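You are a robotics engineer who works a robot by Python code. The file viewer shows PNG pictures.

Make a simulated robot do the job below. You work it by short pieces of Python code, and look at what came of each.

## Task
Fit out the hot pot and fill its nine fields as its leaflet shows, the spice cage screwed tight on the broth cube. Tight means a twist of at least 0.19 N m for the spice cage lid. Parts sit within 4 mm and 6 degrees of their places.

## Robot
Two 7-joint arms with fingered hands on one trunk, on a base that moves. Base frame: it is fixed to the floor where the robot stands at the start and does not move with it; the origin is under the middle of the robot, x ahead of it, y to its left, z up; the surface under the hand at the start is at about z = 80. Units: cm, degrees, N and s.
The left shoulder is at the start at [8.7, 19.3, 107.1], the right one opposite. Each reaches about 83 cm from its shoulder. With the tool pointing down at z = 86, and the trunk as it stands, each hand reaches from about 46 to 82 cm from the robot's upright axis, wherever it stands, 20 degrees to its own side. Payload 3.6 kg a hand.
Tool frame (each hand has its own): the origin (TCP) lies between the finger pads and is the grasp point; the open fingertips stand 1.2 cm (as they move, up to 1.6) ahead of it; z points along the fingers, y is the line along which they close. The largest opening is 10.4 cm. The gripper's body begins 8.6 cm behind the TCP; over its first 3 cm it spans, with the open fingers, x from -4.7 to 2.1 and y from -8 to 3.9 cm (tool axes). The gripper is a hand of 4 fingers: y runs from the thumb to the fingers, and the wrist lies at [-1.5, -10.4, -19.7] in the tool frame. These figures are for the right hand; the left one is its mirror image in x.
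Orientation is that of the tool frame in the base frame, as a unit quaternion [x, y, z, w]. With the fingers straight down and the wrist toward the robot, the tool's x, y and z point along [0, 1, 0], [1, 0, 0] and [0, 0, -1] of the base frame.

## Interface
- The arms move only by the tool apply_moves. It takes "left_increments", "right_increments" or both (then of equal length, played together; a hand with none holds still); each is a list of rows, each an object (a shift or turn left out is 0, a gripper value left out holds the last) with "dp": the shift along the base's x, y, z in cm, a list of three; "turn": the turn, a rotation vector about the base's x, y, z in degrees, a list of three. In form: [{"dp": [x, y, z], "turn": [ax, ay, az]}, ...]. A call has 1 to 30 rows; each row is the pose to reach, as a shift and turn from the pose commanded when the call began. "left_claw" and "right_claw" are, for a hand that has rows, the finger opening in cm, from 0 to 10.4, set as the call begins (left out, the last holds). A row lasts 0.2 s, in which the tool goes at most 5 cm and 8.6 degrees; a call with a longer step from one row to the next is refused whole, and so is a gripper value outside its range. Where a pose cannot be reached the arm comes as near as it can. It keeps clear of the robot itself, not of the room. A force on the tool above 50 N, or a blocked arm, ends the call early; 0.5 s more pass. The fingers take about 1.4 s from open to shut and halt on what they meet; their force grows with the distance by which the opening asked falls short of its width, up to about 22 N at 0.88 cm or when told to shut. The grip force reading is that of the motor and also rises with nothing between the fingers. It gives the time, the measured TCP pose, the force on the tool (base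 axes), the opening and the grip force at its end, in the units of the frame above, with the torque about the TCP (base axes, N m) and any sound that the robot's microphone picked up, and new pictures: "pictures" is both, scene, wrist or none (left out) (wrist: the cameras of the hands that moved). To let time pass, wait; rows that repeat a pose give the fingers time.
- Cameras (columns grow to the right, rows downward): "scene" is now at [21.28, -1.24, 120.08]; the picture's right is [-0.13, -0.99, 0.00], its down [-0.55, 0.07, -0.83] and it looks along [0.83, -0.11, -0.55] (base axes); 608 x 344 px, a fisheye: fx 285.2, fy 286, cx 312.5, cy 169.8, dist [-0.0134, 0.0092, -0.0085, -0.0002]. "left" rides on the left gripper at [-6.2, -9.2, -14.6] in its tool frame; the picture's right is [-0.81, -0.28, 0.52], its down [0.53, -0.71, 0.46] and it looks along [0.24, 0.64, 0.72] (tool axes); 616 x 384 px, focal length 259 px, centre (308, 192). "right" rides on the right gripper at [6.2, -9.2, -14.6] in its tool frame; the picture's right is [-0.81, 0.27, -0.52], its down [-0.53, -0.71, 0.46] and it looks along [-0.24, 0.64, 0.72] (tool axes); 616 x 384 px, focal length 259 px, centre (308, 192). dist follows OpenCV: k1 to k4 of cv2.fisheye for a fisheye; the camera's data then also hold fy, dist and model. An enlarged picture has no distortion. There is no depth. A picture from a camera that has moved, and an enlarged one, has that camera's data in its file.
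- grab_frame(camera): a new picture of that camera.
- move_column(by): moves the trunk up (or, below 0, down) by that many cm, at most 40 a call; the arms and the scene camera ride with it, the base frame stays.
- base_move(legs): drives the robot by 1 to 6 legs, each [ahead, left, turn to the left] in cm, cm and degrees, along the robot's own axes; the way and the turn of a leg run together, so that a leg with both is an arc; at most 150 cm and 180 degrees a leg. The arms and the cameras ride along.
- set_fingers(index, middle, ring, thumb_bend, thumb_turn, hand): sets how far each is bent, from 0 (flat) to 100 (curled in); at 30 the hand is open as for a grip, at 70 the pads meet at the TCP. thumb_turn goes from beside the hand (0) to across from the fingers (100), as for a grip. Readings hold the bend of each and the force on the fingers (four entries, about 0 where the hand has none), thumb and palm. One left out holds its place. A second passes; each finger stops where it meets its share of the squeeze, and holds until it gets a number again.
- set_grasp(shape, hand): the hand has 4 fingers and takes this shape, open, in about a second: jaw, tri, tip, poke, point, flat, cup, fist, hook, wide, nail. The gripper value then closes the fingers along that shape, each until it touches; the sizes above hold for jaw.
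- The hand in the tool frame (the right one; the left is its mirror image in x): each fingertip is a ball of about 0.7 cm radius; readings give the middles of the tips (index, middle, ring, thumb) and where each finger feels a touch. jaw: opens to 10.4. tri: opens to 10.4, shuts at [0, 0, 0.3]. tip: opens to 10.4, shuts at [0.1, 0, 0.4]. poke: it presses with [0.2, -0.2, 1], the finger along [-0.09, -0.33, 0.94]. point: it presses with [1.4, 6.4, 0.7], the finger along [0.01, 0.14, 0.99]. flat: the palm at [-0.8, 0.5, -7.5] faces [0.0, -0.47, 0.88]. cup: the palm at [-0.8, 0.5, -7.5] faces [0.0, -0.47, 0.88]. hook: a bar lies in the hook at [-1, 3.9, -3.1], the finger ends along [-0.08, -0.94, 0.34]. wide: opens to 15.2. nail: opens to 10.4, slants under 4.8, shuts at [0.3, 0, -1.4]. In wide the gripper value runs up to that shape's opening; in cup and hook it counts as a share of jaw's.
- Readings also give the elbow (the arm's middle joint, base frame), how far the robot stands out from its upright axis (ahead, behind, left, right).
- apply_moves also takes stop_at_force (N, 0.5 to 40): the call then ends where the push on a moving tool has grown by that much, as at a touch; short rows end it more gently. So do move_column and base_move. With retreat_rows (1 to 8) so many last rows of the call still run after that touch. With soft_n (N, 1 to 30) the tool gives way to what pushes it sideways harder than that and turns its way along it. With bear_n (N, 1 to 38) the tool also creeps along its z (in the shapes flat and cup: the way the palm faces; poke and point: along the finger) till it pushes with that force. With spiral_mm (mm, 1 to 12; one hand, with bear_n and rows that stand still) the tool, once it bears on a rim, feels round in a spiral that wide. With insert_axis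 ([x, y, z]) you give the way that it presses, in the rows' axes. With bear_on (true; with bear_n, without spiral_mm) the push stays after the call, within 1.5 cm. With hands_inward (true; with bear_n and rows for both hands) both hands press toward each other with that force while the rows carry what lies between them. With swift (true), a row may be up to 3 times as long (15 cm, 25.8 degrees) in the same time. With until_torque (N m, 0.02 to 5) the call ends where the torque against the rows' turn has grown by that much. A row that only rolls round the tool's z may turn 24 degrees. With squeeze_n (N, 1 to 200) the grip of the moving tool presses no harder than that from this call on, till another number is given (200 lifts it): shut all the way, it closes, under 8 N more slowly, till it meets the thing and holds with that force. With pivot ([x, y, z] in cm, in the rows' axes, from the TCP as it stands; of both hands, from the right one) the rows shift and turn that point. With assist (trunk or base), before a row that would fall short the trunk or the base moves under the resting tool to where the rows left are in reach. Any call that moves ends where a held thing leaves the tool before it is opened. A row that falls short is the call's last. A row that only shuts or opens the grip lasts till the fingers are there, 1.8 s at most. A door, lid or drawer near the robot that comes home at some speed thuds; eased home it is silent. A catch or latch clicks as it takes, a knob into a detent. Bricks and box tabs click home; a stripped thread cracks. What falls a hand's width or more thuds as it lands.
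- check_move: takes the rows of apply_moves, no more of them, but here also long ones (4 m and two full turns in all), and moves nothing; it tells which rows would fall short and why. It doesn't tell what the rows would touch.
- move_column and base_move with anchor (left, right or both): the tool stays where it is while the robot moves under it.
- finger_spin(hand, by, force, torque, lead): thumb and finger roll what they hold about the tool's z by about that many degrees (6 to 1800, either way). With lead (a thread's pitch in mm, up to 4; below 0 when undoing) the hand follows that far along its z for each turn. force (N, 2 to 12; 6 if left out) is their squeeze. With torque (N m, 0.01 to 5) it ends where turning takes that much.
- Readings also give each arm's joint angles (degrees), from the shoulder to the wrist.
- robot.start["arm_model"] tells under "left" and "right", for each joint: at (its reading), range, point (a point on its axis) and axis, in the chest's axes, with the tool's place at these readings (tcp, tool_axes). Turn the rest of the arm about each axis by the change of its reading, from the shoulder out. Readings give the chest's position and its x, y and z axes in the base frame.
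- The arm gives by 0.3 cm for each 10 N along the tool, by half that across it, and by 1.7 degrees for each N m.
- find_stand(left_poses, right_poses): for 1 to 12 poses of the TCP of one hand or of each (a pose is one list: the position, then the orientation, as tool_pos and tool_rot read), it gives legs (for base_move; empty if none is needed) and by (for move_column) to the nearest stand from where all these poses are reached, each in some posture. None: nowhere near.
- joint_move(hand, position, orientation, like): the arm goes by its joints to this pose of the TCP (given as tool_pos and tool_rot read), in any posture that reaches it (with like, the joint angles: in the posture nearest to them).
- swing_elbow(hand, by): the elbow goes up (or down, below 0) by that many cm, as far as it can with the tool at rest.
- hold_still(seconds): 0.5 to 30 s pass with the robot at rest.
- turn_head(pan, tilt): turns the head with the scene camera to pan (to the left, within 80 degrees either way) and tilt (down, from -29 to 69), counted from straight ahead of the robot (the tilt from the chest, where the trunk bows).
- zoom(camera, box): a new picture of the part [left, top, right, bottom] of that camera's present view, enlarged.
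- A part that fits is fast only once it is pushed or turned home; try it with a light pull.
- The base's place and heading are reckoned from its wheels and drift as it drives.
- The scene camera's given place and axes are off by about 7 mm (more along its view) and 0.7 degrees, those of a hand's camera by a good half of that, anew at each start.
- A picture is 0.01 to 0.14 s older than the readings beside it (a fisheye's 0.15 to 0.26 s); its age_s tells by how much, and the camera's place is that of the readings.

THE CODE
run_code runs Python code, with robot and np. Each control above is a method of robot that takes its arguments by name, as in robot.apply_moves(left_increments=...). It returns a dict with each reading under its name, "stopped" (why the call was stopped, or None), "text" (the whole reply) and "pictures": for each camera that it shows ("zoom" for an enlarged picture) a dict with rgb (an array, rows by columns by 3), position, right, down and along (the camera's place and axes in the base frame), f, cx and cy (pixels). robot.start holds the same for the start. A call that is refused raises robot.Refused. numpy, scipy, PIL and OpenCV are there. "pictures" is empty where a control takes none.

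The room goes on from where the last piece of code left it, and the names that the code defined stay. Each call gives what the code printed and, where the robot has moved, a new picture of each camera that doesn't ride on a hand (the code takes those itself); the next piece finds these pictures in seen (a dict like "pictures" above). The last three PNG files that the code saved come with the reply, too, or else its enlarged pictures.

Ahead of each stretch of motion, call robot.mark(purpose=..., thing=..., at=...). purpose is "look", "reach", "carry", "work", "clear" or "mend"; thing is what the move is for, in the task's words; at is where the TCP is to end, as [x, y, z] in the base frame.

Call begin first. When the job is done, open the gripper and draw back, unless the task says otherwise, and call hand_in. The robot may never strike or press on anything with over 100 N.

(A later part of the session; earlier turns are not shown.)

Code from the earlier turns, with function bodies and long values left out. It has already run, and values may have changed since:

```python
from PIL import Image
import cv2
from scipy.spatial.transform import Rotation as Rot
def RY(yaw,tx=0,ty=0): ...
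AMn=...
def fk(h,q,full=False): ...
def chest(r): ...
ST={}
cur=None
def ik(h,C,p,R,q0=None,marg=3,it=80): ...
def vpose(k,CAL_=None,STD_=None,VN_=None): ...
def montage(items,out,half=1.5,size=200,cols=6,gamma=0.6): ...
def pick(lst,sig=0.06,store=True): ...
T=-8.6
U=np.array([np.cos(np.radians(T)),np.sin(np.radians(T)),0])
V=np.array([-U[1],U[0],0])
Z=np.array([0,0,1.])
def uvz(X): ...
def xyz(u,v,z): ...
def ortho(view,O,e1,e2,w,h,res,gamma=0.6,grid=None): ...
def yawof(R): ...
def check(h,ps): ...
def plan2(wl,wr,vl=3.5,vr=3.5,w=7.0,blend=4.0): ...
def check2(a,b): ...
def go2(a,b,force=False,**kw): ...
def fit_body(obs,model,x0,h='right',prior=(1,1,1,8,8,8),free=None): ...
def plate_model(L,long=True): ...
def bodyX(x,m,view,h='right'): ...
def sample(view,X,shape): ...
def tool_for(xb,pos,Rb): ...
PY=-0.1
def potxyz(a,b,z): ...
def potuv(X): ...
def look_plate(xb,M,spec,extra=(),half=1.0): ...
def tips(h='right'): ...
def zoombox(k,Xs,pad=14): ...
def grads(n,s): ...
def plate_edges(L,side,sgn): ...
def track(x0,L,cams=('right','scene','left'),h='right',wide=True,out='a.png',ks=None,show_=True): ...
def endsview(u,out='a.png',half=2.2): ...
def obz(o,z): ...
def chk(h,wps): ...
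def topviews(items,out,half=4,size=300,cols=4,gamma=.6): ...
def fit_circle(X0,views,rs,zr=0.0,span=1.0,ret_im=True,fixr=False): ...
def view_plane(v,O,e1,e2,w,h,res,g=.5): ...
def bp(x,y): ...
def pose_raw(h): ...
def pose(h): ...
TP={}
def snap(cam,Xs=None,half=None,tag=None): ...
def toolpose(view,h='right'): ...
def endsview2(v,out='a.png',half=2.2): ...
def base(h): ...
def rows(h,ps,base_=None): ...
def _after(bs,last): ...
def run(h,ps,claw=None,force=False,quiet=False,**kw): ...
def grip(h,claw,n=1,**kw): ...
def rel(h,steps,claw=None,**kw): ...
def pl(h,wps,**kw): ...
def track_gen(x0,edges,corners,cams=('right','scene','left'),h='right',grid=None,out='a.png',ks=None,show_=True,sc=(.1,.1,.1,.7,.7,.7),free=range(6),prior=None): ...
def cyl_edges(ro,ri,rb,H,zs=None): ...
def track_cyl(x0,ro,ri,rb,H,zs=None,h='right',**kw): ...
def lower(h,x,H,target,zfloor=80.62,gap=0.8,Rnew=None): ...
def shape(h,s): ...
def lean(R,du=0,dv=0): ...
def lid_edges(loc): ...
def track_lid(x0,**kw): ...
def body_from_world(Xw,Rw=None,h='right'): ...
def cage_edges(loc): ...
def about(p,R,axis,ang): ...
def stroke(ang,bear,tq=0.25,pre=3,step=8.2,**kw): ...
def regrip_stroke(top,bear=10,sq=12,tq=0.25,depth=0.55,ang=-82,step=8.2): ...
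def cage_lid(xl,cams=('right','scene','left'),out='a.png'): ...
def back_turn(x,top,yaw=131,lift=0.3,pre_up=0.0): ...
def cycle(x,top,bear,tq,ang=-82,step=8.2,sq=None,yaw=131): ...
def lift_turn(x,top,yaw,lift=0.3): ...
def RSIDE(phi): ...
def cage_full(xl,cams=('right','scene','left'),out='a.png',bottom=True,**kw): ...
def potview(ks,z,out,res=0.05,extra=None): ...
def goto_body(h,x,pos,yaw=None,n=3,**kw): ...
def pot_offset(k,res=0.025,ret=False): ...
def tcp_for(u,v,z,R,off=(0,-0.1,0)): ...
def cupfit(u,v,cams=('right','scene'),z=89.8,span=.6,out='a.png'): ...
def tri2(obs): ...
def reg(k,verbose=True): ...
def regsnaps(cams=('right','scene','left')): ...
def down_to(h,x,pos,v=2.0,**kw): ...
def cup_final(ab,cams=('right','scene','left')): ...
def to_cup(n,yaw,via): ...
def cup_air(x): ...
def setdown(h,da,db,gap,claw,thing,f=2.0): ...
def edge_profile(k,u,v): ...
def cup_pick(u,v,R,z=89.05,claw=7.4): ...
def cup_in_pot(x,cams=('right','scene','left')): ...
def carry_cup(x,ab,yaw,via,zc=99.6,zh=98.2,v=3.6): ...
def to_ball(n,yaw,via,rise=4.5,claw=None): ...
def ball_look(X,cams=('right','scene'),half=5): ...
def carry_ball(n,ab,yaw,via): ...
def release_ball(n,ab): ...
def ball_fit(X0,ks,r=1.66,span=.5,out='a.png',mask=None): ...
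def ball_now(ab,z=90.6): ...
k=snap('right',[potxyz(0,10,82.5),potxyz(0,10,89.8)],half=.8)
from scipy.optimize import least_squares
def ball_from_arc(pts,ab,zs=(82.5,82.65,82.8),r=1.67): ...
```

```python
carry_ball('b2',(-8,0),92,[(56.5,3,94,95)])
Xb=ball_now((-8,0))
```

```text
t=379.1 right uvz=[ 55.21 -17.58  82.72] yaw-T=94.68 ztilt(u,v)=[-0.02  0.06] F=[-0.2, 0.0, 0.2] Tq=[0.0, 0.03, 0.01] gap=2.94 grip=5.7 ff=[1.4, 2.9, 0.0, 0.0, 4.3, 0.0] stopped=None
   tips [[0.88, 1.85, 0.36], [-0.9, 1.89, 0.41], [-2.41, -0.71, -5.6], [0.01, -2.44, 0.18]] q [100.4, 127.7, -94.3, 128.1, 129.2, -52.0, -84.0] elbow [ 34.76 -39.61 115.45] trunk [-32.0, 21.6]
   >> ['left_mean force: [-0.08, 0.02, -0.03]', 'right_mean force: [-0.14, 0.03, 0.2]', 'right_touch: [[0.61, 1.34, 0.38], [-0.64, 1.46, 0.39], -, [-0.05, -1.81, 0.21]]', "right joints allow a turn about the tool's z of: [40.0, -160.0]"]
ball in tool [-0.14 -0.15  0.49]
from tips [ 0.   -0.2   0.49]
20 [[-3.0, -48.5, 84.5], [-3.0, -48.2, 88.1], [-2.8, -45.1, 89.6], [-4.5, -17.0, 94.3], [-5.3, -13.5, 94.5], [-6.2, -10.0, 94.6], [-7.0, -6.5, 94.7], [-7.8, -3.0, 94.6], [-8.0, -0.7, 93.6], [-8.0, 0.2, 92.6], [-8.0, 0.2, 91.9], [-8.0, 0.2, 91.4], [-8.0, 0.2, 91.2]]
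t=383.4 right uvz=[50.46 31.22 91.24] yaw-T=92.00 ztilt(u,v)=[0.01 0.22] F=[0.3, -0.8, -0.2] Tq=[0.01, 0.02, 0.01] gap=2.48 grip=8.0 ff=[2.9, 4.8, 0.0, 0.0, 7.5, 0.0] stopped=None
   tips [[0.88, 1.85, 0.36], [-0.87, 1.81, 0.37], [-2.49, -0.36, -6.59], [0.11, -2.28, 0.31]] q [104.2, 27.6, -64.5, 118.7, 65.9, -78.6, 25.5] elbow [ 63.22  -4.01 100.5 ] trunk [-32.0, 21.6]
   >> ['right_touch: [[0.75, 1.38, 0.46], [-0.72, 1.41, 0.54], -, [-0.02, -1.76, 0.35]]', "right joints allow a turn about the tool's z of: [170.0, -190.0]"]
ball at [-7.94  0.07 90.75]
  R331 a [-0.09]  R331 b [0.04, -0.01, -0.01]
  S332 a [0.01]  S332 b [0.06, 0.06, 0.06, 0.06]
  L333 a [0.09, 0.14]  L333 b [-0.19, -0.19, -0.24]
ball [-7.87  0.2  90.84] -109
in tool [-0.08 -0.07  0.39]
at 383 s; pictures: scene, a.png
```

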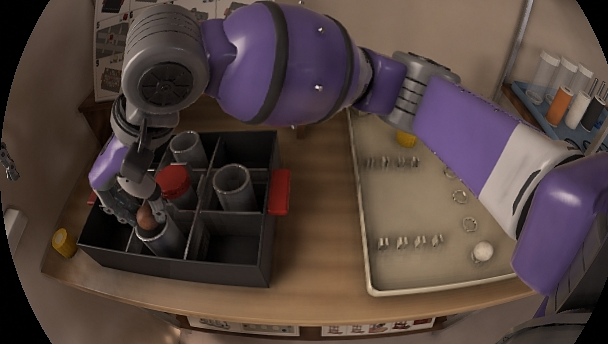

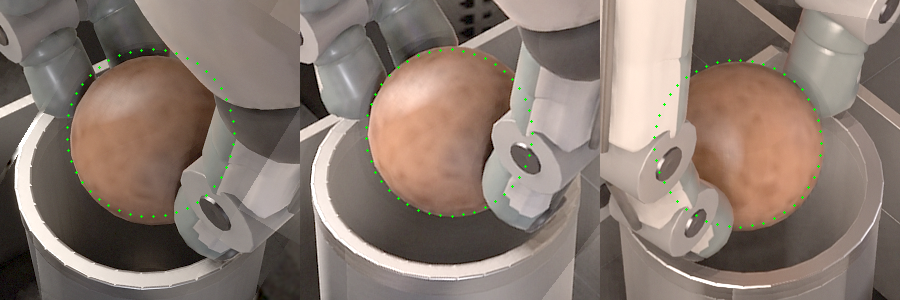

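```python
rel('right',[(-0.05,-0.12,-0.05)],squeeze_n=3)
Xb=ball_now((-8,0))
assert np.linalg.norm(potuv(Xb)[:2]-[-8,0])<0.2
release_ball('b2',(-8.05,0.1))
k=snap('right',[potxyz(-8,0,82.5),potxyz(-8,0,89.8)],half=.8);reg(k)
montage([('in',potxyz(-8,0,85.3),k)],'c.png',half=2.5,size=600,cols=1,gamma=.4)
```

```text
t=384.1 right uvz=[50.4  31.11 91.29] yaw-T=91.92 ztilt(u,v)=[0.02 0.17] F=[0.1, -0.1, 0.3] Tq=[-0.02, -0.02, -0.02] gap=2.75 grip=3.3 ff=[1.5, 3.9, 0.0, 0.0, 4.9, 0.0] stopped=None
   tips [[0.88, 1.85, 0.36], [-0.87, 1.81, 0.37], [-2.48, -0.41, -6.55], [-0.03, -2.42, 0.28]] q [104.0, 27.9, -64.5, 119.1, 65.7, -78.6, 25.7] elbow [ 62.76  -4.26 100.2 ] trunk [-32.0, 21.6]
   >> ['right_touch: [[0.57, 1.21, 0.41], [-0.73, 1.41, 0.47], -, [-0.03, -1.96, 0.4]]', "right joints allow a turn about the tool's z of: [170.0, -190.0]"]
  R334 a [-0.01]  R334 b [0.11, 0.16, 0.14]
  S335 a [0.01]  S335 b [0.06, 0.04, 0.06, 0.04]
  L336 a [0.09, 0.14]  L336 b [-0.19, -0.19, -0.24]
ball [-7.94 -0.08 90.65] -124
in tool [-0.06 -0.23  0.64]
t=385.4 right uvz=[50.4  31.12 91.32] yaw-T=91.93 ztilt(u,v)=[0.03 0.17] F=[-0.3, -0.6, -0.5] Tq=[-0.06, 0.0, 0.0] gap=4.66 grip=0.0 ff=[0.0, 0.0, 0.0, 0.0, 0.0, 0.0] stopped=None
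   tips [[0.89, 3.05, 0.39], [-0.91, 3.1, 0.42], [-2.49, -0.74, -5.61], [0.02, -3.15, 0.18]] q [104.0, 27.9, -64.5, 119.1, 65.7, -78.6, 25.7] elbow [ 62.76  -4.26 100.2 ] trunk [-32.0, 21.6]
   >> ['left_mean force: [-0.02, 0.01, -0.01]', 'right_mean force: [-0.02, -0.04, 0.14]', "right joints allow a turn about the tool's z of: [170.0, -190.0]"]
  R337 a [-0.01]  R337 b [0.11, 0.16, 0.16]
  S338 a [0.01]  S338 b [0.06, 0.04, 0.06, 0.04]
  L339 a [0.11]  L339 b [-0.19, -0.19, -0.24]
R337 [-8.09  0.11] -140
S338 [-8.04  0.11] -139
L339 [-8.05 -0.02] -112
mean [-8.06  0.07]
  R340 a [-0.01]  R340 b [0.11, 0.16, 0.16]
at 385 s; pictures: scene, a.png, b.png, c.png
```

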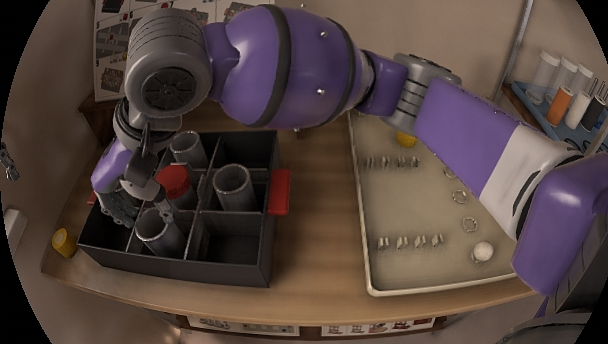

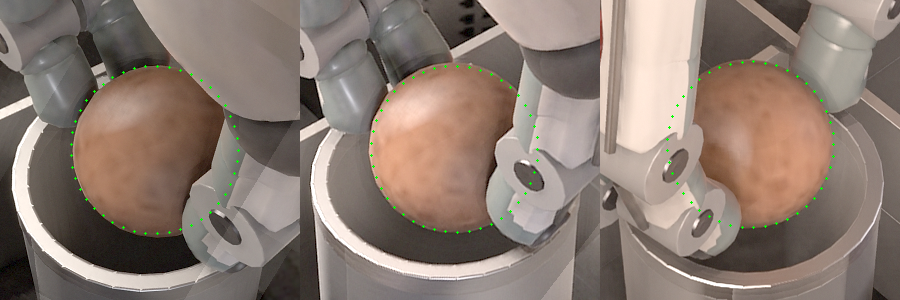

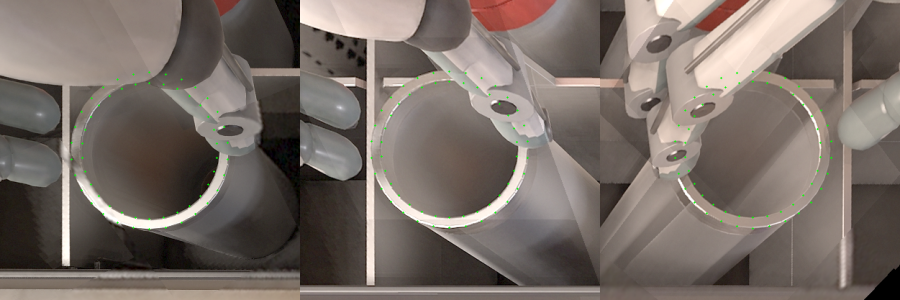

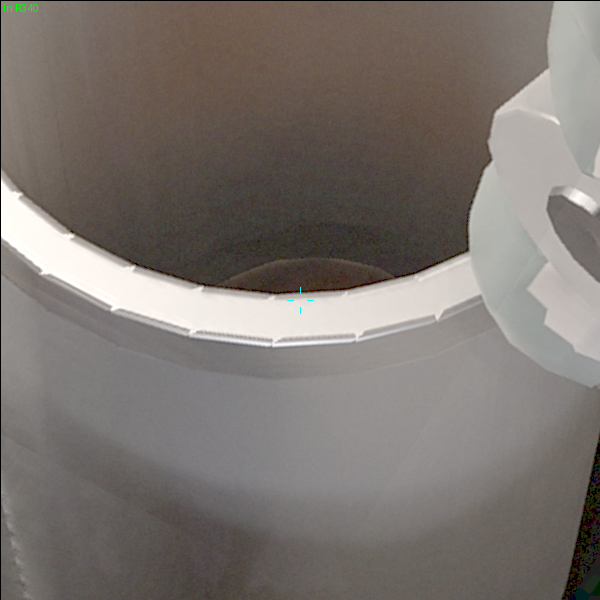

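```python
ball_from_arc([(222,284),(250,269),(280,261),(312,258),(345,260),(375,268),(395,276)],(-8,0))
montage([('in',potxyz(8,0,85.3),'R309')],'c.png',half=2.5,size=600,cols=1,gamma=.4)
```

```text
z 82.5 ball [-7.86 -0.03] res 0.007
z 82.65 ball [-7.9 -0.1] res 0.007
z 82.8 ball [-7.94 -0.17] res 0.006
at 385 s; pictures: c.png
```

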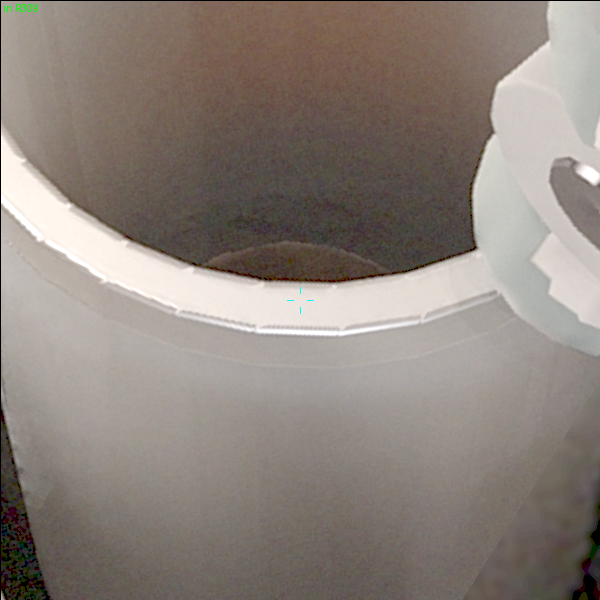

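```python
ball_from_arc([(198,265),(225,251),(255,243),(288,241),(320,244),(350,253),(388,271)],(8,0))
q,Q=base('right')
for yaw in(95,100,105):
    R=RY(T+yaw);X=xyz(49.37,-17.7,82.7)
    print(yaw,chk('right',[(q+Z*3,Q),(xyz(56,3,94),RY(T+97)),(X+Z*8+V*1.5,R),(X,R),(X+Z*6,R),(xyz(56,0,94),RY(T+97)),(potxyz(0,-10,94),RY(T+92)),(potxyz(0,-10,91.2),RY(T+92))]))
to_ball('w2',100,[(56,3,94,97)],rise=2.8)
```

```text
z 82.5 ball [8.02 0.23] res 0.007
z 82.65 ball [7.97 0.16] res 0.007
z 82.8 ball [7.92 0.1 ] res 0.008
95 right hand would fall short: row 3 (row 3: joint 4 at its end (1 is at the shoulder); short by 13.4 cm and 1.0 degrees; another posture of the arm reaches the last pose; with assist the robot looks for a place from which the rows are in reach)
100 every row is in reach
105 every row is in reach
19 [[50.4, 30.9, 93.1], [51.1, 27.4, 94.0], [51.9, 23.5, 94.0], [51.4, -10.4, 91.7], [50.1, -14.1, 91.1], [49.4, -16.7, 88.7], [49.4, -17.4, 86.1], [49.4, -17.7, 84.4], [49.4, -17.7, 83.5], [49.4, -17.7, 83.0], [49.4, -17.7, 82.7]]
t=389.5 right uvz=[ 49.34 -17.53  82.79] yaw-T=100.08 ztilt(u,v)=[-0.13 -0.06] F=[0.4, 0.3, 0.4] Tq=[0.04, -0.03, 0.02] gap=4.73 grip=0.2 ff=[0.1, 0.0, 0.1, 0.0, 0.0, 0.1] stopped=None
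   tips [[0.89, 3.05, 0.39], [-0.91, 3.1, 0.42], [-2.49, -0.74, -5.61], [0.02, -3.15, 0.18]] q [102.4, 135.9, -99.0, 136.6, 125.5, -54.4, -88.4] elbow [ 29.97 -39.54 115.72] trunk [-32.0, 21.6]
   >> ["right joints allow a turn about the tool's z of: [30.0, -120.0]"]
want [ 49.36 -17.67  82.72]
at 390 s; pictures: scene, a.png
```

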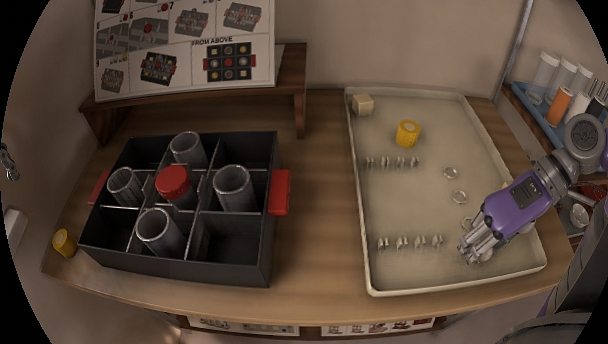

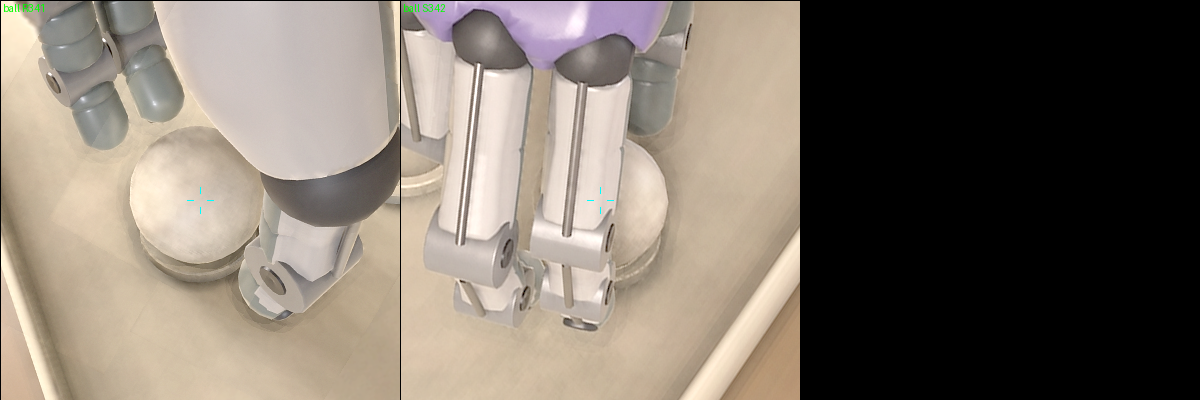

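```python
carry_ball('w2',(0,-10),92,[(53.5,-7,92.5,100),(57,6,94.5,96)])
Xb=ball_now((0,-10))
```

```text
t=390.8 right uvz=[ 49.34 -17.54  82.81] yaw-T=100.03 ztilt(u,v)=[-0.11 -0.08] F=[0.9, -0.2, 0.4] Tq=[0.01, -0.03, -0.03] gap=2.96 grip=8.0 ff=[1.7, 2.9, 0.1, 0.0, 4.7, 0.1] stopped=None
   tips [[0.91, 2.05, 0.41], [-0.88, 2.08, 0.41], [-2.49, -0.74, -5.61], [0.0, -2.16, 0.32]] q [102.4, 136.0, -98.9, 136.6, 125.5, -54.4, -88.4] elbow [ 30.23 -39.45 115.67] trunk [-32.0, 21.6]
   >> ['left_mean force: [0.02, 0.04, 0.15]', 'right_mean force: [-0.07, 0.18, -0.08]', 'right_touch: [[0.73, 1.6, 0.46], [-0.68, 1.59, 0.42], -, [-0.06, -1.6, 0.41]]', "right joints allow a turn about the tool's z of: [30.0, -120.0]"]
ball in tool [ 0.   -0.24  0.57]
from tips [0.   0.04 0.57]
17 [[-9.0, -48.6, 84.6], [-8.8, -48.2, 88.3], [-7.7, -45.2, 89.9], [-2.2, -28.0, 94.0], [-1.3, -24.4, 94.5], [-0.9, -20.7, 94.6], [-0.5, -17.0, 94.7], [-0.1, -13.3, 94.7], [0.0, -10.9, 93.7], [0.0, -10.0, 92.6], [0.0, -10.0, 91.9], [0.0, -10.0, 91.4], [0.0, -10.0, 91.2]]
t=394.6 right uvz=[58.49 20.88 91.11] yaw-T=92.29 ztilt(u,v)=[0.1  0.05] F=[0.9, 0.5, -0.4] Tq=[0.01, -0.03, -0.01] gap=2.77 grip=7.8 ff=[3.3, 4.4, 0.0, 0.0, 7.3, 0.0] stopped=None
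   tips [[0.8, 2.0, 0.28], [-0.86, 2.08, 0.36], [-2.46, -0.43, -6.63], [0.0, -2.16, 0.32]] q [96.0, 49.3, -53.2, 123.4, 78.1, -75.5, 7.7] elbow [ 62.31 -16.42 100.28] trunk [-32.0, 21.6]
   >> ['right_touch: [[0.68, 1.67, 0.38], [-0.63, 1.66, 0.36], -, [0.05, -1.71, 0.32]]', "right joints allow a turn about the tool's z of: [150.0, -190.0]"]
ball at [  0.1  -10.01  90.53]
  R346 a [0.06, 0.09, 0.04]  R346 b [0.06]
  S347 a [0.01, 0.01, 0.04]  S347 b [0.06, 0.04, 0.06, 0.06]
  L348 a [0.09, 0.14, 0.11]  L348 b [-0.16, -0.21, -0.16, -0.24]
ball [  0.03 -10.12  90.72] -166
in tool [ 0.07 -0.06  0.38]
at 395 s; pictures: scene, a.png
```

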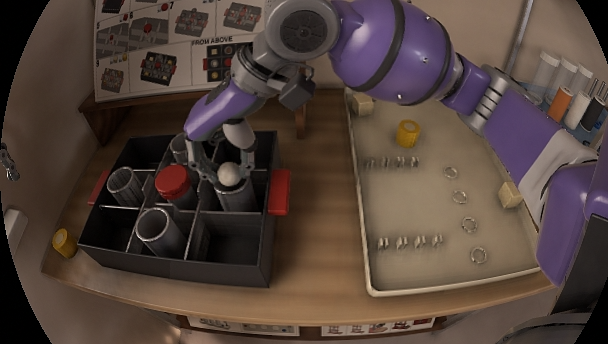

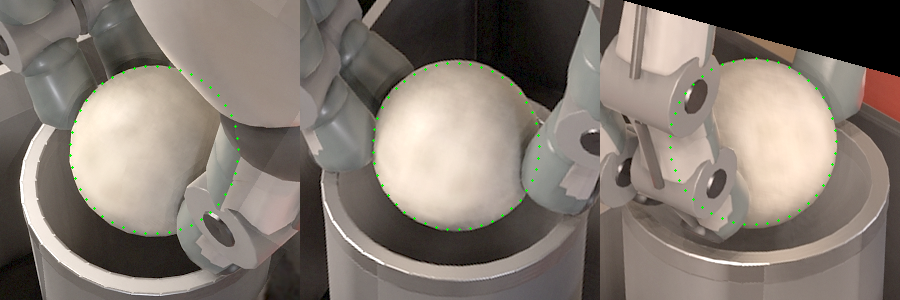

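```python
rel('right',[(0,0.09,0.03)],squeeze_n=3)
release_ball('w2',(0.03,-10.1))
k=snap('right',[potxyz(0,-10,82.5),potxyz(0,-10,89.8)],half=.8);reg(k)
montage([('in',potxyz(0,-10,85.3),k)],'c.png',half=2.5,size=600,cols=1,gamma=.4)
```

```text
t=395.3 right uvz=[58.47 20.85 91.08] yaw-T=92.24 ztilt(u,v)=[ 0.04 -0.09] F=[0.1, -0.4, -0.4] Tq=[-0.01, 0.01, 0.01] gap=2.77 grip=4.2 ff=[2.1, 2.4, 0.0, 0.0, 4.1, 0.0] stopped=None
   tips [[0.98, 2.04, 0.4], [-1.0, 2.11, 0.44], [-2.51, -0.46, -6.53], [0.0, -2.16, 0.32]] q [96.1, 49.1, -53.3, 123.3, 78.0, -75.5, 7.8] elbow [ 62.31 -16.42 100.28] trunk [-32.0, 21.6]
   >> ['right_touch: [[0.67, 1.58, 0.42], [-0.72, 1.55, 0.37], -, [-0.05, -1.71, 0.36]]', "right joints allow a turn about the tool's z of: [150.0, -180.0]"]
t=396.6 right uvz=[58.46 20.86 91.09] yaw-T=92.27 ztilt(u,v)=[ 0.04 -0.05] F=[-0.5, 0.1, -0.3] Tq=[-0.02, 0.01, -0.02] gap=4.64 grip=0.1 ff=[0.1, 0.1, 0.1, 0.0, 0.0, 0.0] stopped=None
   tips [[0.85, 3.06, 0.42], [-0.89, 3.08, 0.37], [-2.49, -0.66, -5.67], [-0.03, -3.25, 0.33]] q [96.1, 49.1, -53.3, 123.3, 78.0, -75.5, 7.8] elbow [ 62.31 -16.42 100.28] trunk [-32.0, 21.6]
   >> ['left_mean force: [0.02, 0.14, 0.12]', 'right_mean force: [-0.18, 0.05, -0.31]', "right joints allow a turn about the tool's z of: [150.0, -180.0]"]
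  R349 a [0.01, 0.06]  R349 b [-0.06]
  S350 a [0.01, 0.01, 0.04]  S350 b [0.06, 0.06, 0.06, 0.06]
  L351 a [0.09, 0.11, 0.11]  L351 b [-0.19, -0.24, -0.19, -0.24]
R349 [ -0.04 -10.08] -133
S350 [  0.04 -10.1 ] -151
L351 [  0.03 -10.22] -118
mean [  0.01 -10.14]
  R352 a [0.01, 0.04]  R352 b [-0.06]
at 397 s; pictures: scene, b.png, c.png
```

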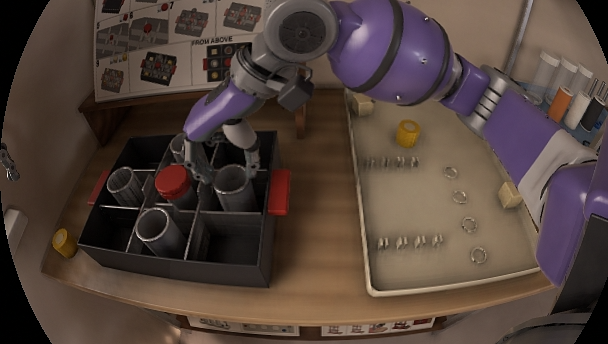

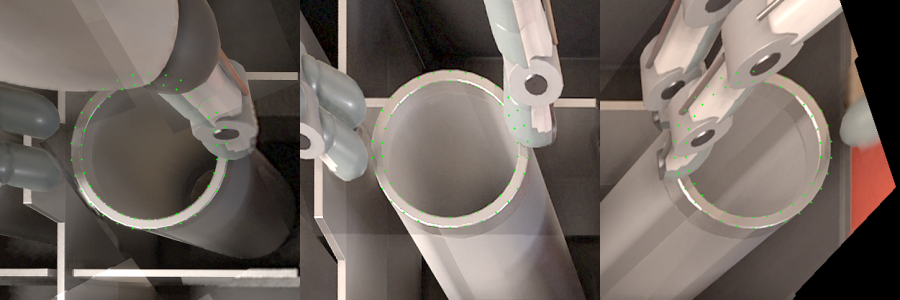

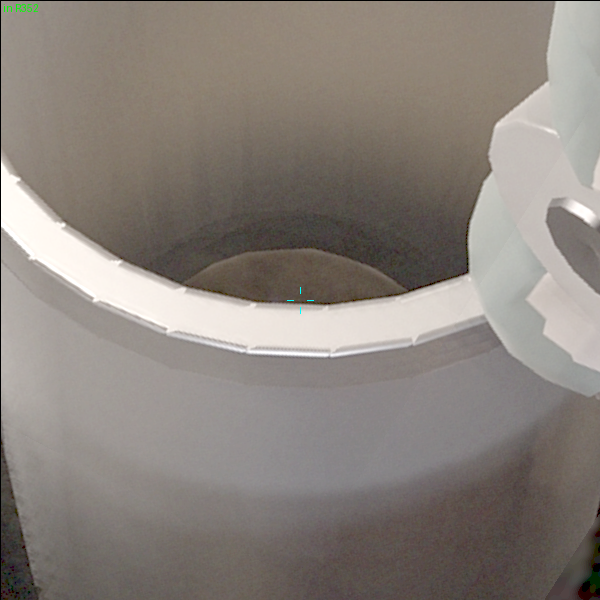

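```python
ball_from_arc([(180,283),(215,262),(250,251),(285,248),(320,250),(360,262),(408,290)],(0,-10))
def side_view(k,x,h='right',res=0.02,Y=8,Z0=-11,Z1=2):
    p,R=TP[k][h];ey=R.apply([0,-1,0]);ez=R.apply([0,0,1]);O=p+R.apply([x,Y,Z0])
    im=ortho(k,O,ey,ez,2*Y,Z1-Z0,res,.6).copy()
    for y in range(-Y+1,Y):
        c=int((Y-y)/res);cv2.line(im,(c,0),(c,im.shape[0]),(0,255,0) if y%5==0 else (0,120,255),1) if abs(y) in(0,3,4,5,6) else None;cv2.putText(im,str(y),(c+2,12),0,.4,(0,255,0))
    for z in range(Z0+1,Z1):
        r=int((z-Z0)/res);cv2.line(im,(0,r),(im.shape[1],r),(0,200,200),1) if z%2==0 else None;cv2.putText(im,str(z),(2,r-2),0,.4,(0,255,0))
    print(k,'gap',ST[k][h+'_finger_gap'],'cam in tool',R.inv().apply(vpose(k)[0]-p).round(1),ST[k][h+'_fingertips'])
    return im
p,R=pose('right');kk=snap('scene',[p+R.apply([1,y,z]) for y in(-5,0,5) for z in(0,-4,-8)],half=.8)
Image.fromarray(np.hstack([side_view('S347',0.9),side_view(kk,0.9)])).save('a.png')
Image.fromarray(np.hstack([side_view('S347',0.0),side_view(kk,0.0)])).save('b.png')
```

```text
z 82.5 ball [ 0.  -9.8] res 0.011
z 82.65 ball [-0.04 -9.88] res 0.009
z 82.8 ball [-0.09 -9.95] res 0.008
S347 gap 2.77 cam in tool [ 25.7 -10.8 -28.5] [[0.8, 2.0, 0.28], [-0.86, 2.08, 0.36], [-2.46, -0.43, -6.63], [0.0, -2.16, 0.32]]
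S353 gap 4.64 cam in tool [ 25.7 -10.8 -28.5] [[0.85, 3.06, 0.42], [-0.89, 3.08, 0.37], [-2.49, -0.66, -5.67], [-0.03, -3.25, 0.33]]
S347 gap 2.77 cam in tool [ 25.7 -10.8 -28.5] [[0.8, 2.0, 0.28], [-0.86, 2.08, 0.36], [-2.46, -0.43, -6.63], [0.0, -2.16, 0.32]]
S353 gap 4.64 cam in tool [ 25.7 -10.8 -28.5] [[0.85, 3.06, 0.42], [-0.89, 3.08, 0.37], [-2.49, -0.66, -5.67], [-0.03, -3.25, 0.33]]
at 397 s; pictures: a.png, b.png
```

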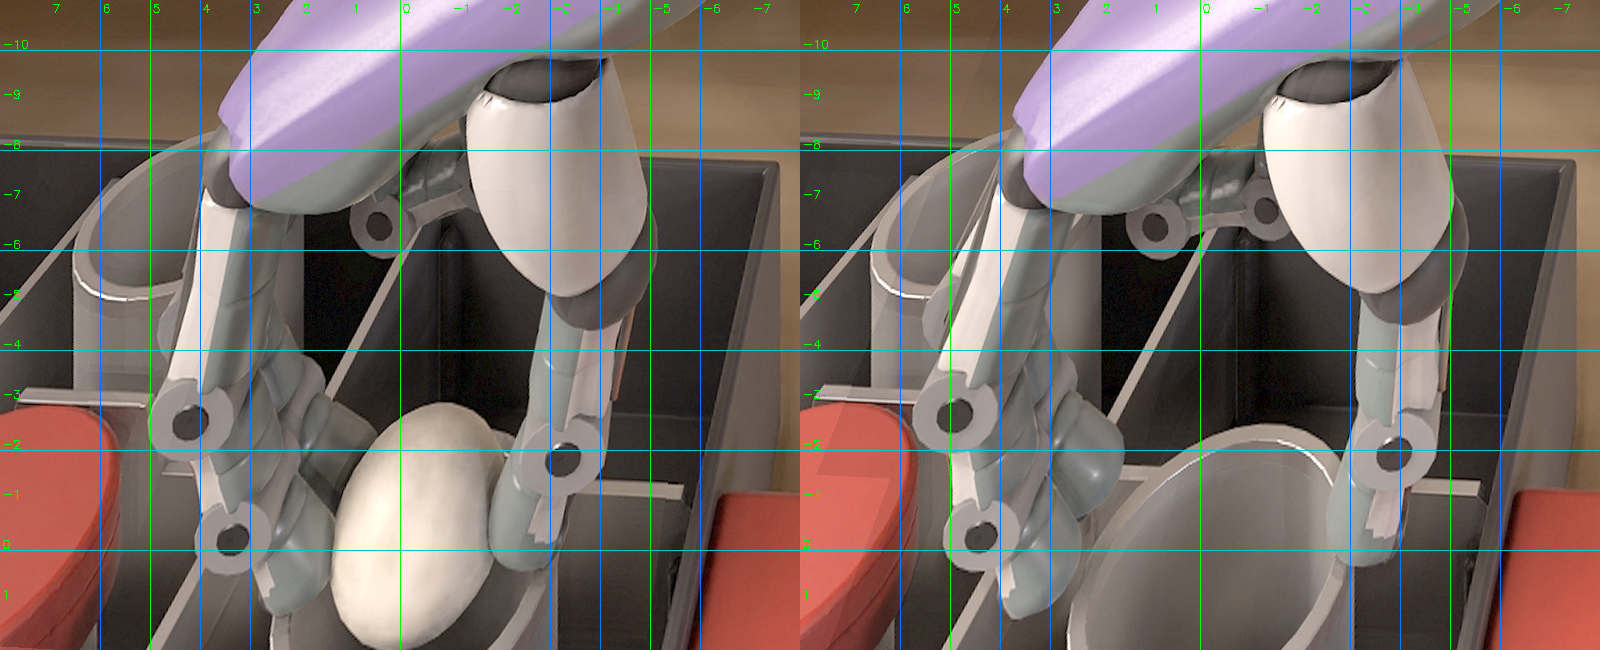

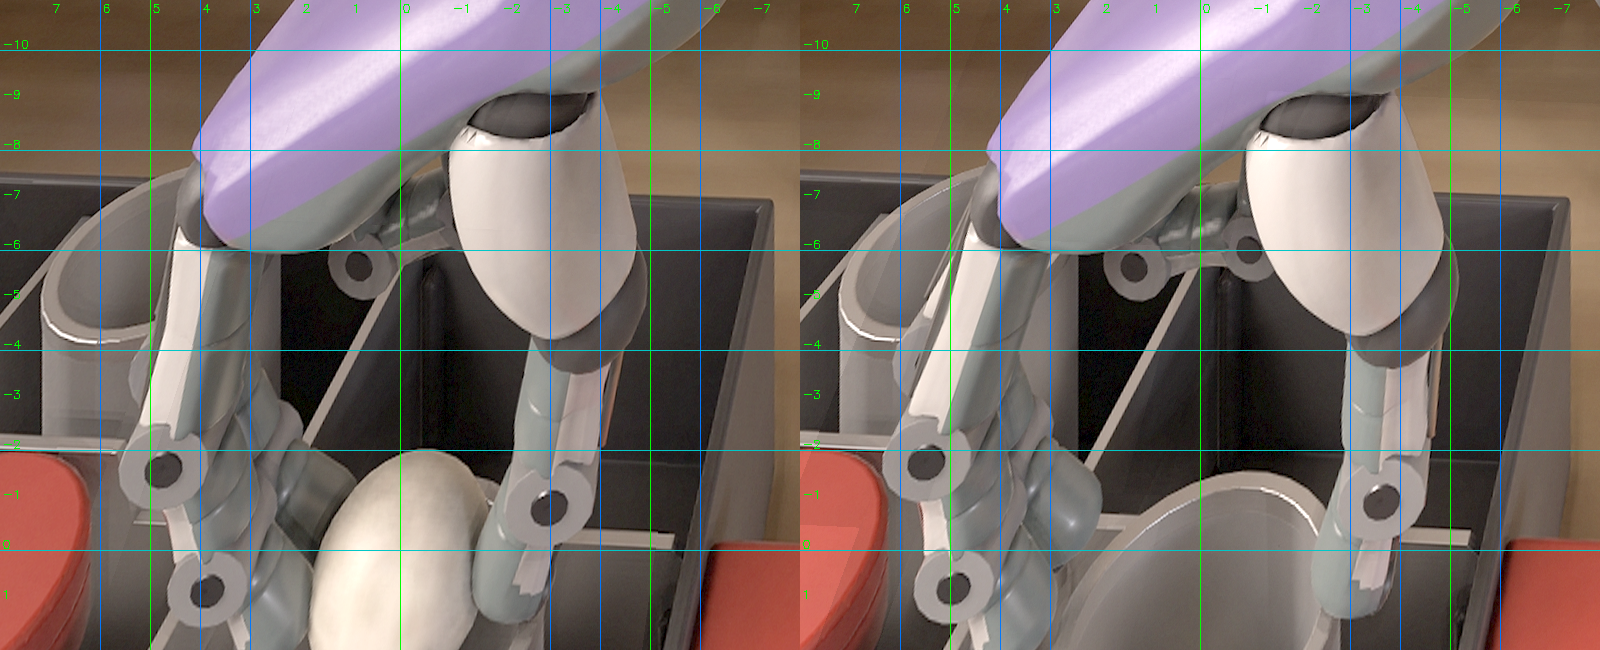

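```python
kk=snap('scene',[xyz(86.2,-1.9,83),xyz(60,-28.7,83),xyz(76.4,-10.2,83)],half=.5)
topviews([('t1',xyz(86.2,-1.9,84.22),'S245'),('t1',xyz(86.2,-1.9,84.22),'R258'),('t1',xyz(86.2,-1.9,84.22),'R276'),('t2',xyz(60,-28.7,84.22),'S245'),('t2',xyz(60,-28.7,84.22),'R246'),('t2',xyz(60,-28.7,84.22),'R312')],'a.png',half=4,size=480,cols=3,gamma=1.6)
```

```text
at 397 s; pictures: a.png
```

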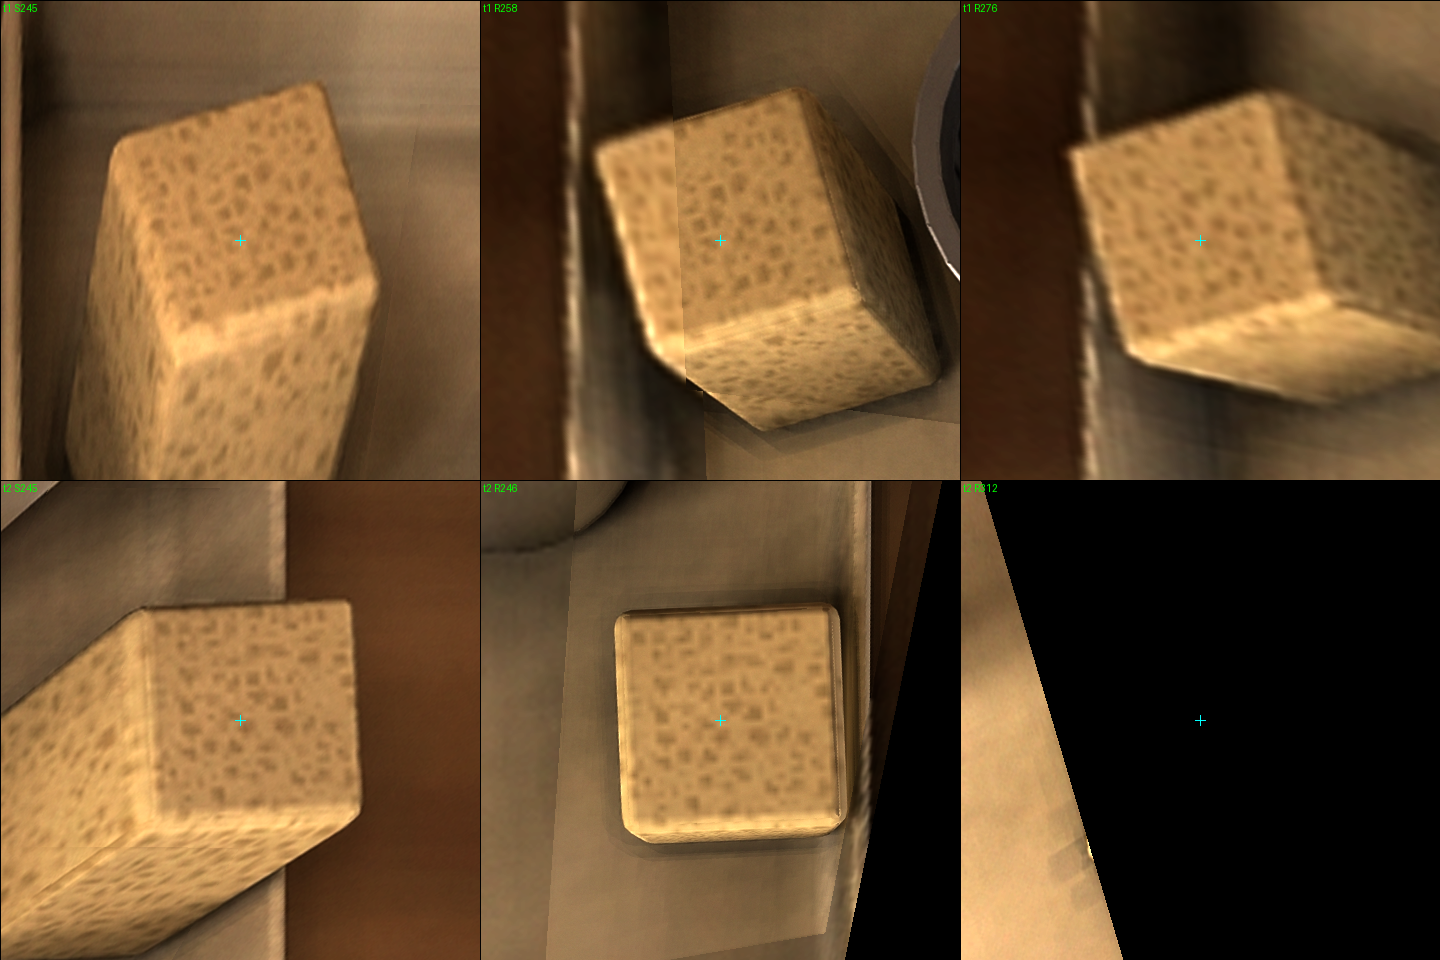

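```python
def cube_edges(hs=1.85,H=3.8,zmax=None):
    def f(loc):
        E=[];z0,z1=0.05,H-0.05
        vis={(0,s):loc[0]*s>hs for s in(-1,1)};vis.update({(1,s):loc[1]*s>hs for s in(-1,1)})
        for ax in(0,1):
            for s in(-1,1):
                d=np.eye(3)[1-ax]
                for t in np.linspace(-hs+.3,hs-.3,16):
                    E.append((np.eye(3)[ax]*s*hs+d*t+[0,0,z0],d,0.3 if vis[(ax,s)] else 1))
                    if vis[(ax,s)] and zmax is None: E.append((np.eye(3)[ax]*s*hs+d*t+[0,0,z1],d,1))
        for sx in(-1,1):
            for sy in(-1,1):
                n=int(vis[(0,sx)])+int(vis[(1,sy)])
                if n:
                    for z in np.linspace(.3,(zmax or H)-.3,16): E.append(([sx*hs,sy*hs,z],[0,0,1],1 if n==1 else .2))
        return [np.array([e[i] for e in E],float) for i in range(3)]
    return f
def track_cube(x,ks,h='right',zmax=None,**kw):
    kw.setdefault('grid',[.25,.25,.25,3,3,4])
    x,k=track_gen(x,cube_edges(zmax=zmax),[[a*2.3,b*2.3,z] for a in(-1,1) for b in(-1,1) for z in(0,3.9)],h=h,ks=ks,**kw)
    p,R=toolpose(k,h);Rb=R*Rot.from_rotvec(x[3:],degrees=True);z=Rb.apply([0,0,1]);t=bodyX(x,np.zeros(3),k,h)
    print('   top',potuv(t),'uvz',uvz(t),'bottom',potuv(bodyX(x,np.array([0,0,3.8]),k,h)),'yaw-pot',round(yawof(Rb)-T-PY,1),'tilt',np.degrees([z@U,z@V]).round(1));return x
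q,Q=base('right');Rt=RY(T+2.3);X=tcp_for(60.05,-28.87,84.2,Rt,off=(0,-0.08,0))
robot.mark(purpose='reach',thing='tofu',at=[float(a) for a in X])
wps=[(q+Z*2.8,Q),(xyz(62,2,94),RY(T+72)),(xyz(62.5,-14,92.5),RY(T+42)),(X+Z*6.5+V*1.2,RY(T+6)),(X+Z*3.2,Rt)]
ps=pl('right',wps,v=4.0,w=7.5,blend=4);print(len(ps),check('right',ps)[1].split('\n')[0][:300])
run('right',ps,claw=5.6)
xt=track_cube(body_from_world(xyz(60.05,-28.87,84.42),Rt),{c:snap(c) for c in('right','scene')},free=[0,1,2,5])
```

```text
17 every row is in reach
t=401.1 right uvz=[ 60.1  -29.    87.46] yaw-T=2.35 ztilt(u,v)=[-0.23 -0.15] F=[-0.5, 0.0, 0.8] Tq=[0.02, -0.01, -0.02] gap=5.43 grip=0.0 ff=[0.1, 0.0, 0.0, 0.0, 0.0, 0.0] stopped=None
   tips [[0.99, 3.45, 0.38], [-0.93, 3.5, 0.35], [-2.49, -0.66, -5.67], [0.0, -3.6, 0.28]] q [-12.0, 26.8, 83.5, 137.1, 64.6, -92.1, 8.1] elbow [ 26.55 -33.38  90.26] trunk [-32.0, 21.6]
   >> ["right joints allow a turn about the tool's z of: [20.0, -170.0]"]
t 401.1 x [ 0.06  0.24  3.82 -0.24  0.14  0.16] scores [-50, -50, -50, -50, -50, -50]
   top [  2.01 -59.88  83.64] uvz [ 60.32 -28.94  83.64] bottom [  2.01 -59.88  79.84] yaw-pot 2.3 tilt [ 0. -0.]
at 401 s; pictures: scene, a.png
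```

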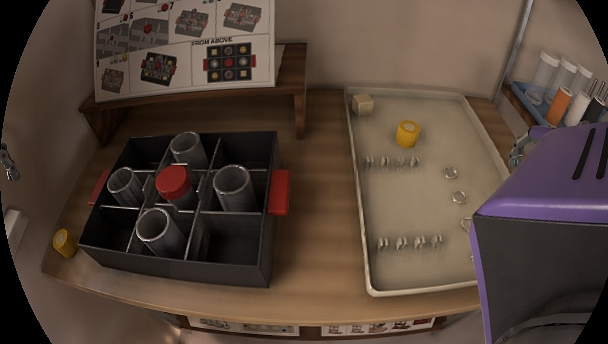

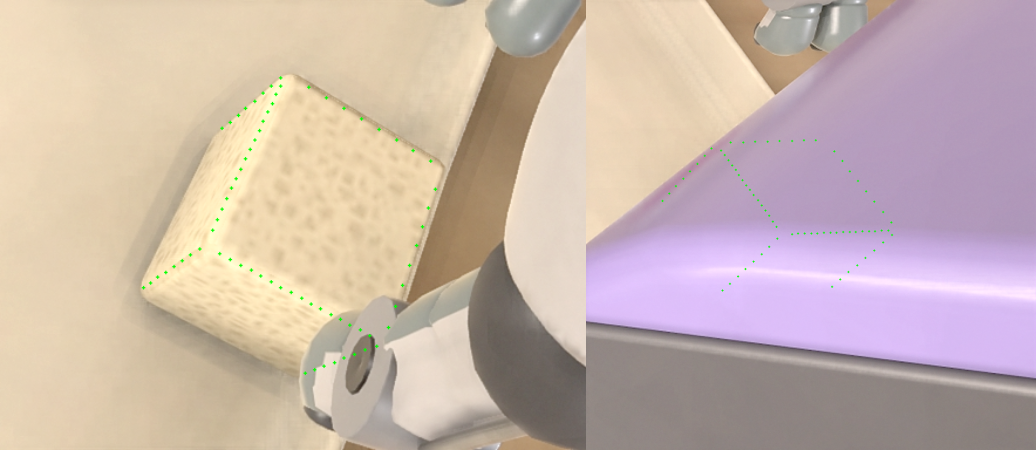

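```python
xt=track_cube(body_from_world(xyz(60.05,-28.87,84.42),Rt),{c:snap(c) for c in('right',)},free=[0,1,5])
X=tcp_for(60.05,-28.87,84.2,Rt,off=(0,-0.08,0))
for yend in(90,0,-90):
  for via in ([(63,-14,93,yend*.4),(63,2,95.5,yend*.8)],[(66,-14,93,yend*.4),(68,2,95.5,yend*.7)]):
    wps=[(X+Z*6,Rt)]+[(xyz(u_,v_,z_),RY(T+y_)) for u_,v_,z_,y_ in via]+[(potxyz(-8,-10,95.5),RY(T+yend)),(potxyz(-8,-10,84.2),RY(T+yend))]
    print(yend,via,chk('right',[(X,Rt)]+wps))
```

```text
t 401.1 x [ 0.21 -0.08  3.04 -0.24  0.14  0.93] scores [-40, -40, -40, -40, -40, -40]
   top [  1.69 -59.74  84.42] uvz [ 60.   -28.8   84.42] bottom [  1.69 -59.74  80.62] yaw-pot 1.5 tilt [ 0. -0.]
90 [(63, -14, 93, 36.0), (63, 2, 95.5, 72.0)] every row is in reach
90 [(66, -14, 93, 36.0), (68, 2, 95.5, 62.99999999999999)] every row is in reach
0 [(63, -14, 93, 0.0), (63, 2, 95.5, 0.0)] right hand would fall short: row 3, 4, 5, 6 (row 3: joint 4 at its end (1 is at the shoulder); short by 9.6 cm and 1.0 degrees; another posture of the arm reaches the last pose; with assist the robot looks for a place from which the rows are in reach)
0 [(66, -14, 93, 0.0), (68, 2, 95.5, 0.0)] right hand would fall short: row 3, 4, 5, 6 (row 3: joint 4 at its end (1 is at the shoulder); short by 7.1 cm and 2.0 degrees; another posture of the arm reaches the last pose; with assist the robot looks for a place from which the rows are in reach)
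-90 [(63, -14, 93, -36.0), (63, 2, 95.5, -72.0)] right hand would fall short: row 3, 4, 5, 6 (row 3: joint 4 at its end (1 is at the shoulder); short by 12.0 cm and 30.0 degrees; another posture of the arm reaches the last pose; with assist the robot looks for a place from which the rows are in reach)
-90 [(66, -14, 93, -36.0), (68, 2, 95.5, -62.99999999999999)] right hand would fall short: row 3, 4, 5, 6 (row 3: joint 4 at its end (1 is at the shoulder); short by 11.8 cm and 28.0 degrees; another posture of the arm reaches the last pose; with assist the robot looks for a place from which the rows are in reach)
at 401 s; pictures: scene, a.png
```

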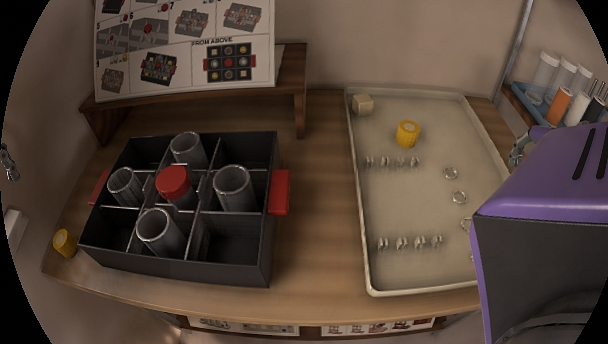

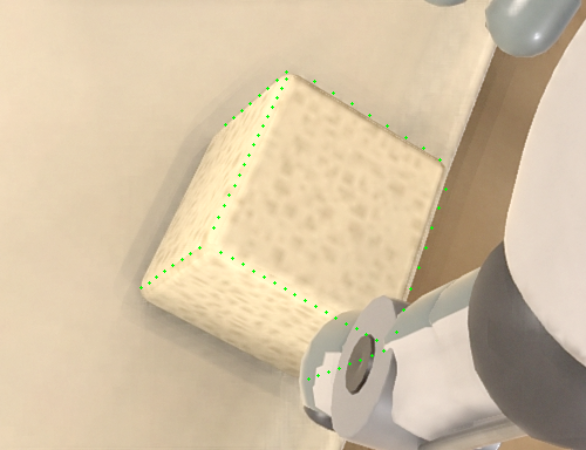

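```python
C=chest(cur);qn=np.array(cur['right_joint angles'],float)
def joints_world(q,h='right'):
    t,R,pts,ax=fk(h,q,True);return np.array([uvz(C[0]+C[1]@p_) for p_ in pts]),uvz(C[0]+C[1]@t)
print(joints_world(qn),uvz(cur['right_elbow']))
def selfmotion(p,R,h='right',n=250):
    rs=np.random.RandomState(1);rg=AMn[h]['rg'];S=[]
    for i in range(n):
        q,e=ik(h,C,p,R,rs.uniform(rg[:,0],rg[:,1]),marg=0,it=60)
        if e<0.05: S.append(np.r_[joints_world(q,h)[0][3],q,(((q-rg.mean(1))/(rg[:,1]-rg[:,0])*2)**2).sum()])
    return np.array(S)
np.set_printoptions(linewidth=200)
for (u_,v_,z_,y_) in [(60,-28.9,84.2,2),(60,-28.9,90,2),(63,-14,93,36),(63,2,95.5,72),(50.4,20.9,95.5,90),(50.4,20.9,84.2,90)]:
    S=selfmotion(xyz(u_,v_,z_),RY(T+y_),n=120);S=S[np.argsort(S[:,2])];print((u_,v_,z_,y_),len(S))
    for i in np.linspace(0,len(S)-1,7).astype(int): print('    ',S[i,:3].round(0),S[i,3:10].round(0),S[i,10].round(2))
```

```text
(array([[ 29.31,  -3.5 , 108.96],
       [ 33.05,  -9.18, 108.96],
       [ 30.41, -15.97, 103.08],
       [ 26.65, -33.33,  90.04],
       [ 34.89, -34.26,  95.  ],
       [ 49.86, -30.82, 107.16],
       [ 53.15, -30.7 , 102.75]]), array([ 60.14, -28.94,  87.39])) [ 26.55 -33.38  90.26]
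(60, -28.9, 84.2, 2) 103
     [ 35. -22.  80.] [  22.   17.   83.  137. -135.  115.  164.] 4.06
     [ 22. -37. 101.] [ -40.   28.   77.  137. -115.   62. -161.] 3.51
     [ 23. -39. 112.] [-66.  33.  79. 137.  64. -40.  32.] 2.52
     [ 26. -38. 120.] [ 96. 145. -98. 137.  57. -26.  46.] 2.59
     [ 58. -15. 127.] [ 170.   32.  101.  137.  -65.  -66. -150.] 3.65
     [ 56. -17. 129.] [ -2. 147. -80. 137. 114.  59.  27.] 3.08
     [ 46. -26. 132.] [ 30. 143. -85. 137. 117.  34.  10.] 2.69
(60, -28.9, 90, 2) 42
     [ 35. -29.  85.] [  11.   29.   86.  138.   59. -115.    1.] 2.58
     [ 32. -31.  87.] [   3.   29.   87.  138.   63. -109.    5.] 2.54
     [ 22. -38. 107.] [-53.  30.  91. 138.  77. -60.  22.] 2.66
     [ 64.  -6. 108.] [ 122.   22.   88.  138.  -60. -114. -121.] 3.37
     [ 64.  -6. 113.] [132.  22.  89. 138. 116. 105.  55.] 3.32
     [ 62.  -7. 121.] [149.  21.  90. 138. 110.  90.  48.] 3.24
     [ 57. -11. 129.] [ 170.   22.   92.  138.  -75.  -70. -138.] 3.67
(63, -14, 93, 36) 83
     [ 44. -30.  88.] [  23.   42.   61.  141.   74. -115.    5.] 2.4
     [ 38. -38.  97.] [ 166.  128. -103.  141.   82.  -87.   11.] 3.78
     [ 34. -40. 112.] [-66.  52. 104. 141.  91. -54.  13.] 2.95
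     [ 58.   7. 119.] [143.  -5.  91. 141. 102. 103.  43.] 3.75
     [ 34. -34. 128.] [ 71. 141. -60. 141. 107. -20.   4.] 2.42
     [ 53.   1. 131.] [ 170.   -1.  105.  141.  -86.  -74. -141.] 4.33
     [ 36. -30. 132.] [ 59. 147. -58. 141. -42.   9. 156.] 2.97
(63, 2, 95.5, 72) 52
     [ 55. -21.  90.] [  58.   43.   18.  134.   79. -115.    2.] 2.04
     [ 52. -34. 107.] [ 14.  84.  37. 134.  96. -69.   4.] 1.68
     [ 51. -35. 111.] [ 89.  95. -43. 134. 100. -60.   2.] 1.72
     [ 48. -33. 123.] [ 47. 118. -15. 134. -65.  35. 172.] 2.43
     [ 46. -27. 131.] [ 38. 137. -18. 134. 153. -19. -42.] 2.51
     [ 45. -23. 135.] [ 33. 147. -21. 134.  10.  17. 104.] 2.17
     [ 45. -23. 135.] [ 33. 147. -21. 134.  10.  17. 104.] 2.17
(50.4, 20.9, 95.5, 90) 56
     [58. -4. 91.] [  81.   19.  -26.  136.   65. -115.   19.] 2.3
     [ 63. -11.  99.] [ 95.  38. -44. 136.  74. -92.  27.] 1.97
     [ 64. -15. 108.] [ 117.   49.  -69.  136. -100.   73. -148.] 2.85
     [ 60. -16. 124.] [ -15.  135.   58.  136.  -91.   38. -144.] 3.12
     [ 55. -14. 131.] [   3.  147.   38.  136.  -83.   19. -147.] 3.03
     [ 55. -14. 131.] [  3. 147.  38. 136.  97. -18.  33.] 2.44
     [ 55. -14. 131.] [  3. 147.  38. 136.  98. -18.  33.] 2.44
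(50.4, 20.9, 84.2, 90) 72
     [44. -4. 80.] [  51.    6.  -17.  137.   37. -115.  -12.] 2.31
     [45. -5. 80.] [  51.    6.  -17.  137. -143.  115.  168.] 3.96
     [48. -8. 82.] [  54.   15.  -23.  137.   43. -108.   -4.] 2.09
     [ 62. -16.  99.] [ 95.  49. -71. 137.  59. -68.  28.] 1.69
     [ 64. -14. 113.] [-43. 133.  63. 137.  56. -42.  47.] 2.66
     [ 62. -11. 120.] [-26. 142.  44. 137.  47. -29.  65.] 2.51
     [ 60.  -8. 125.] [ 163.   28. -147.  137.   30.  -21.   88.] 3.17
at 401 s; pictures: none, as the robot has not moved
```

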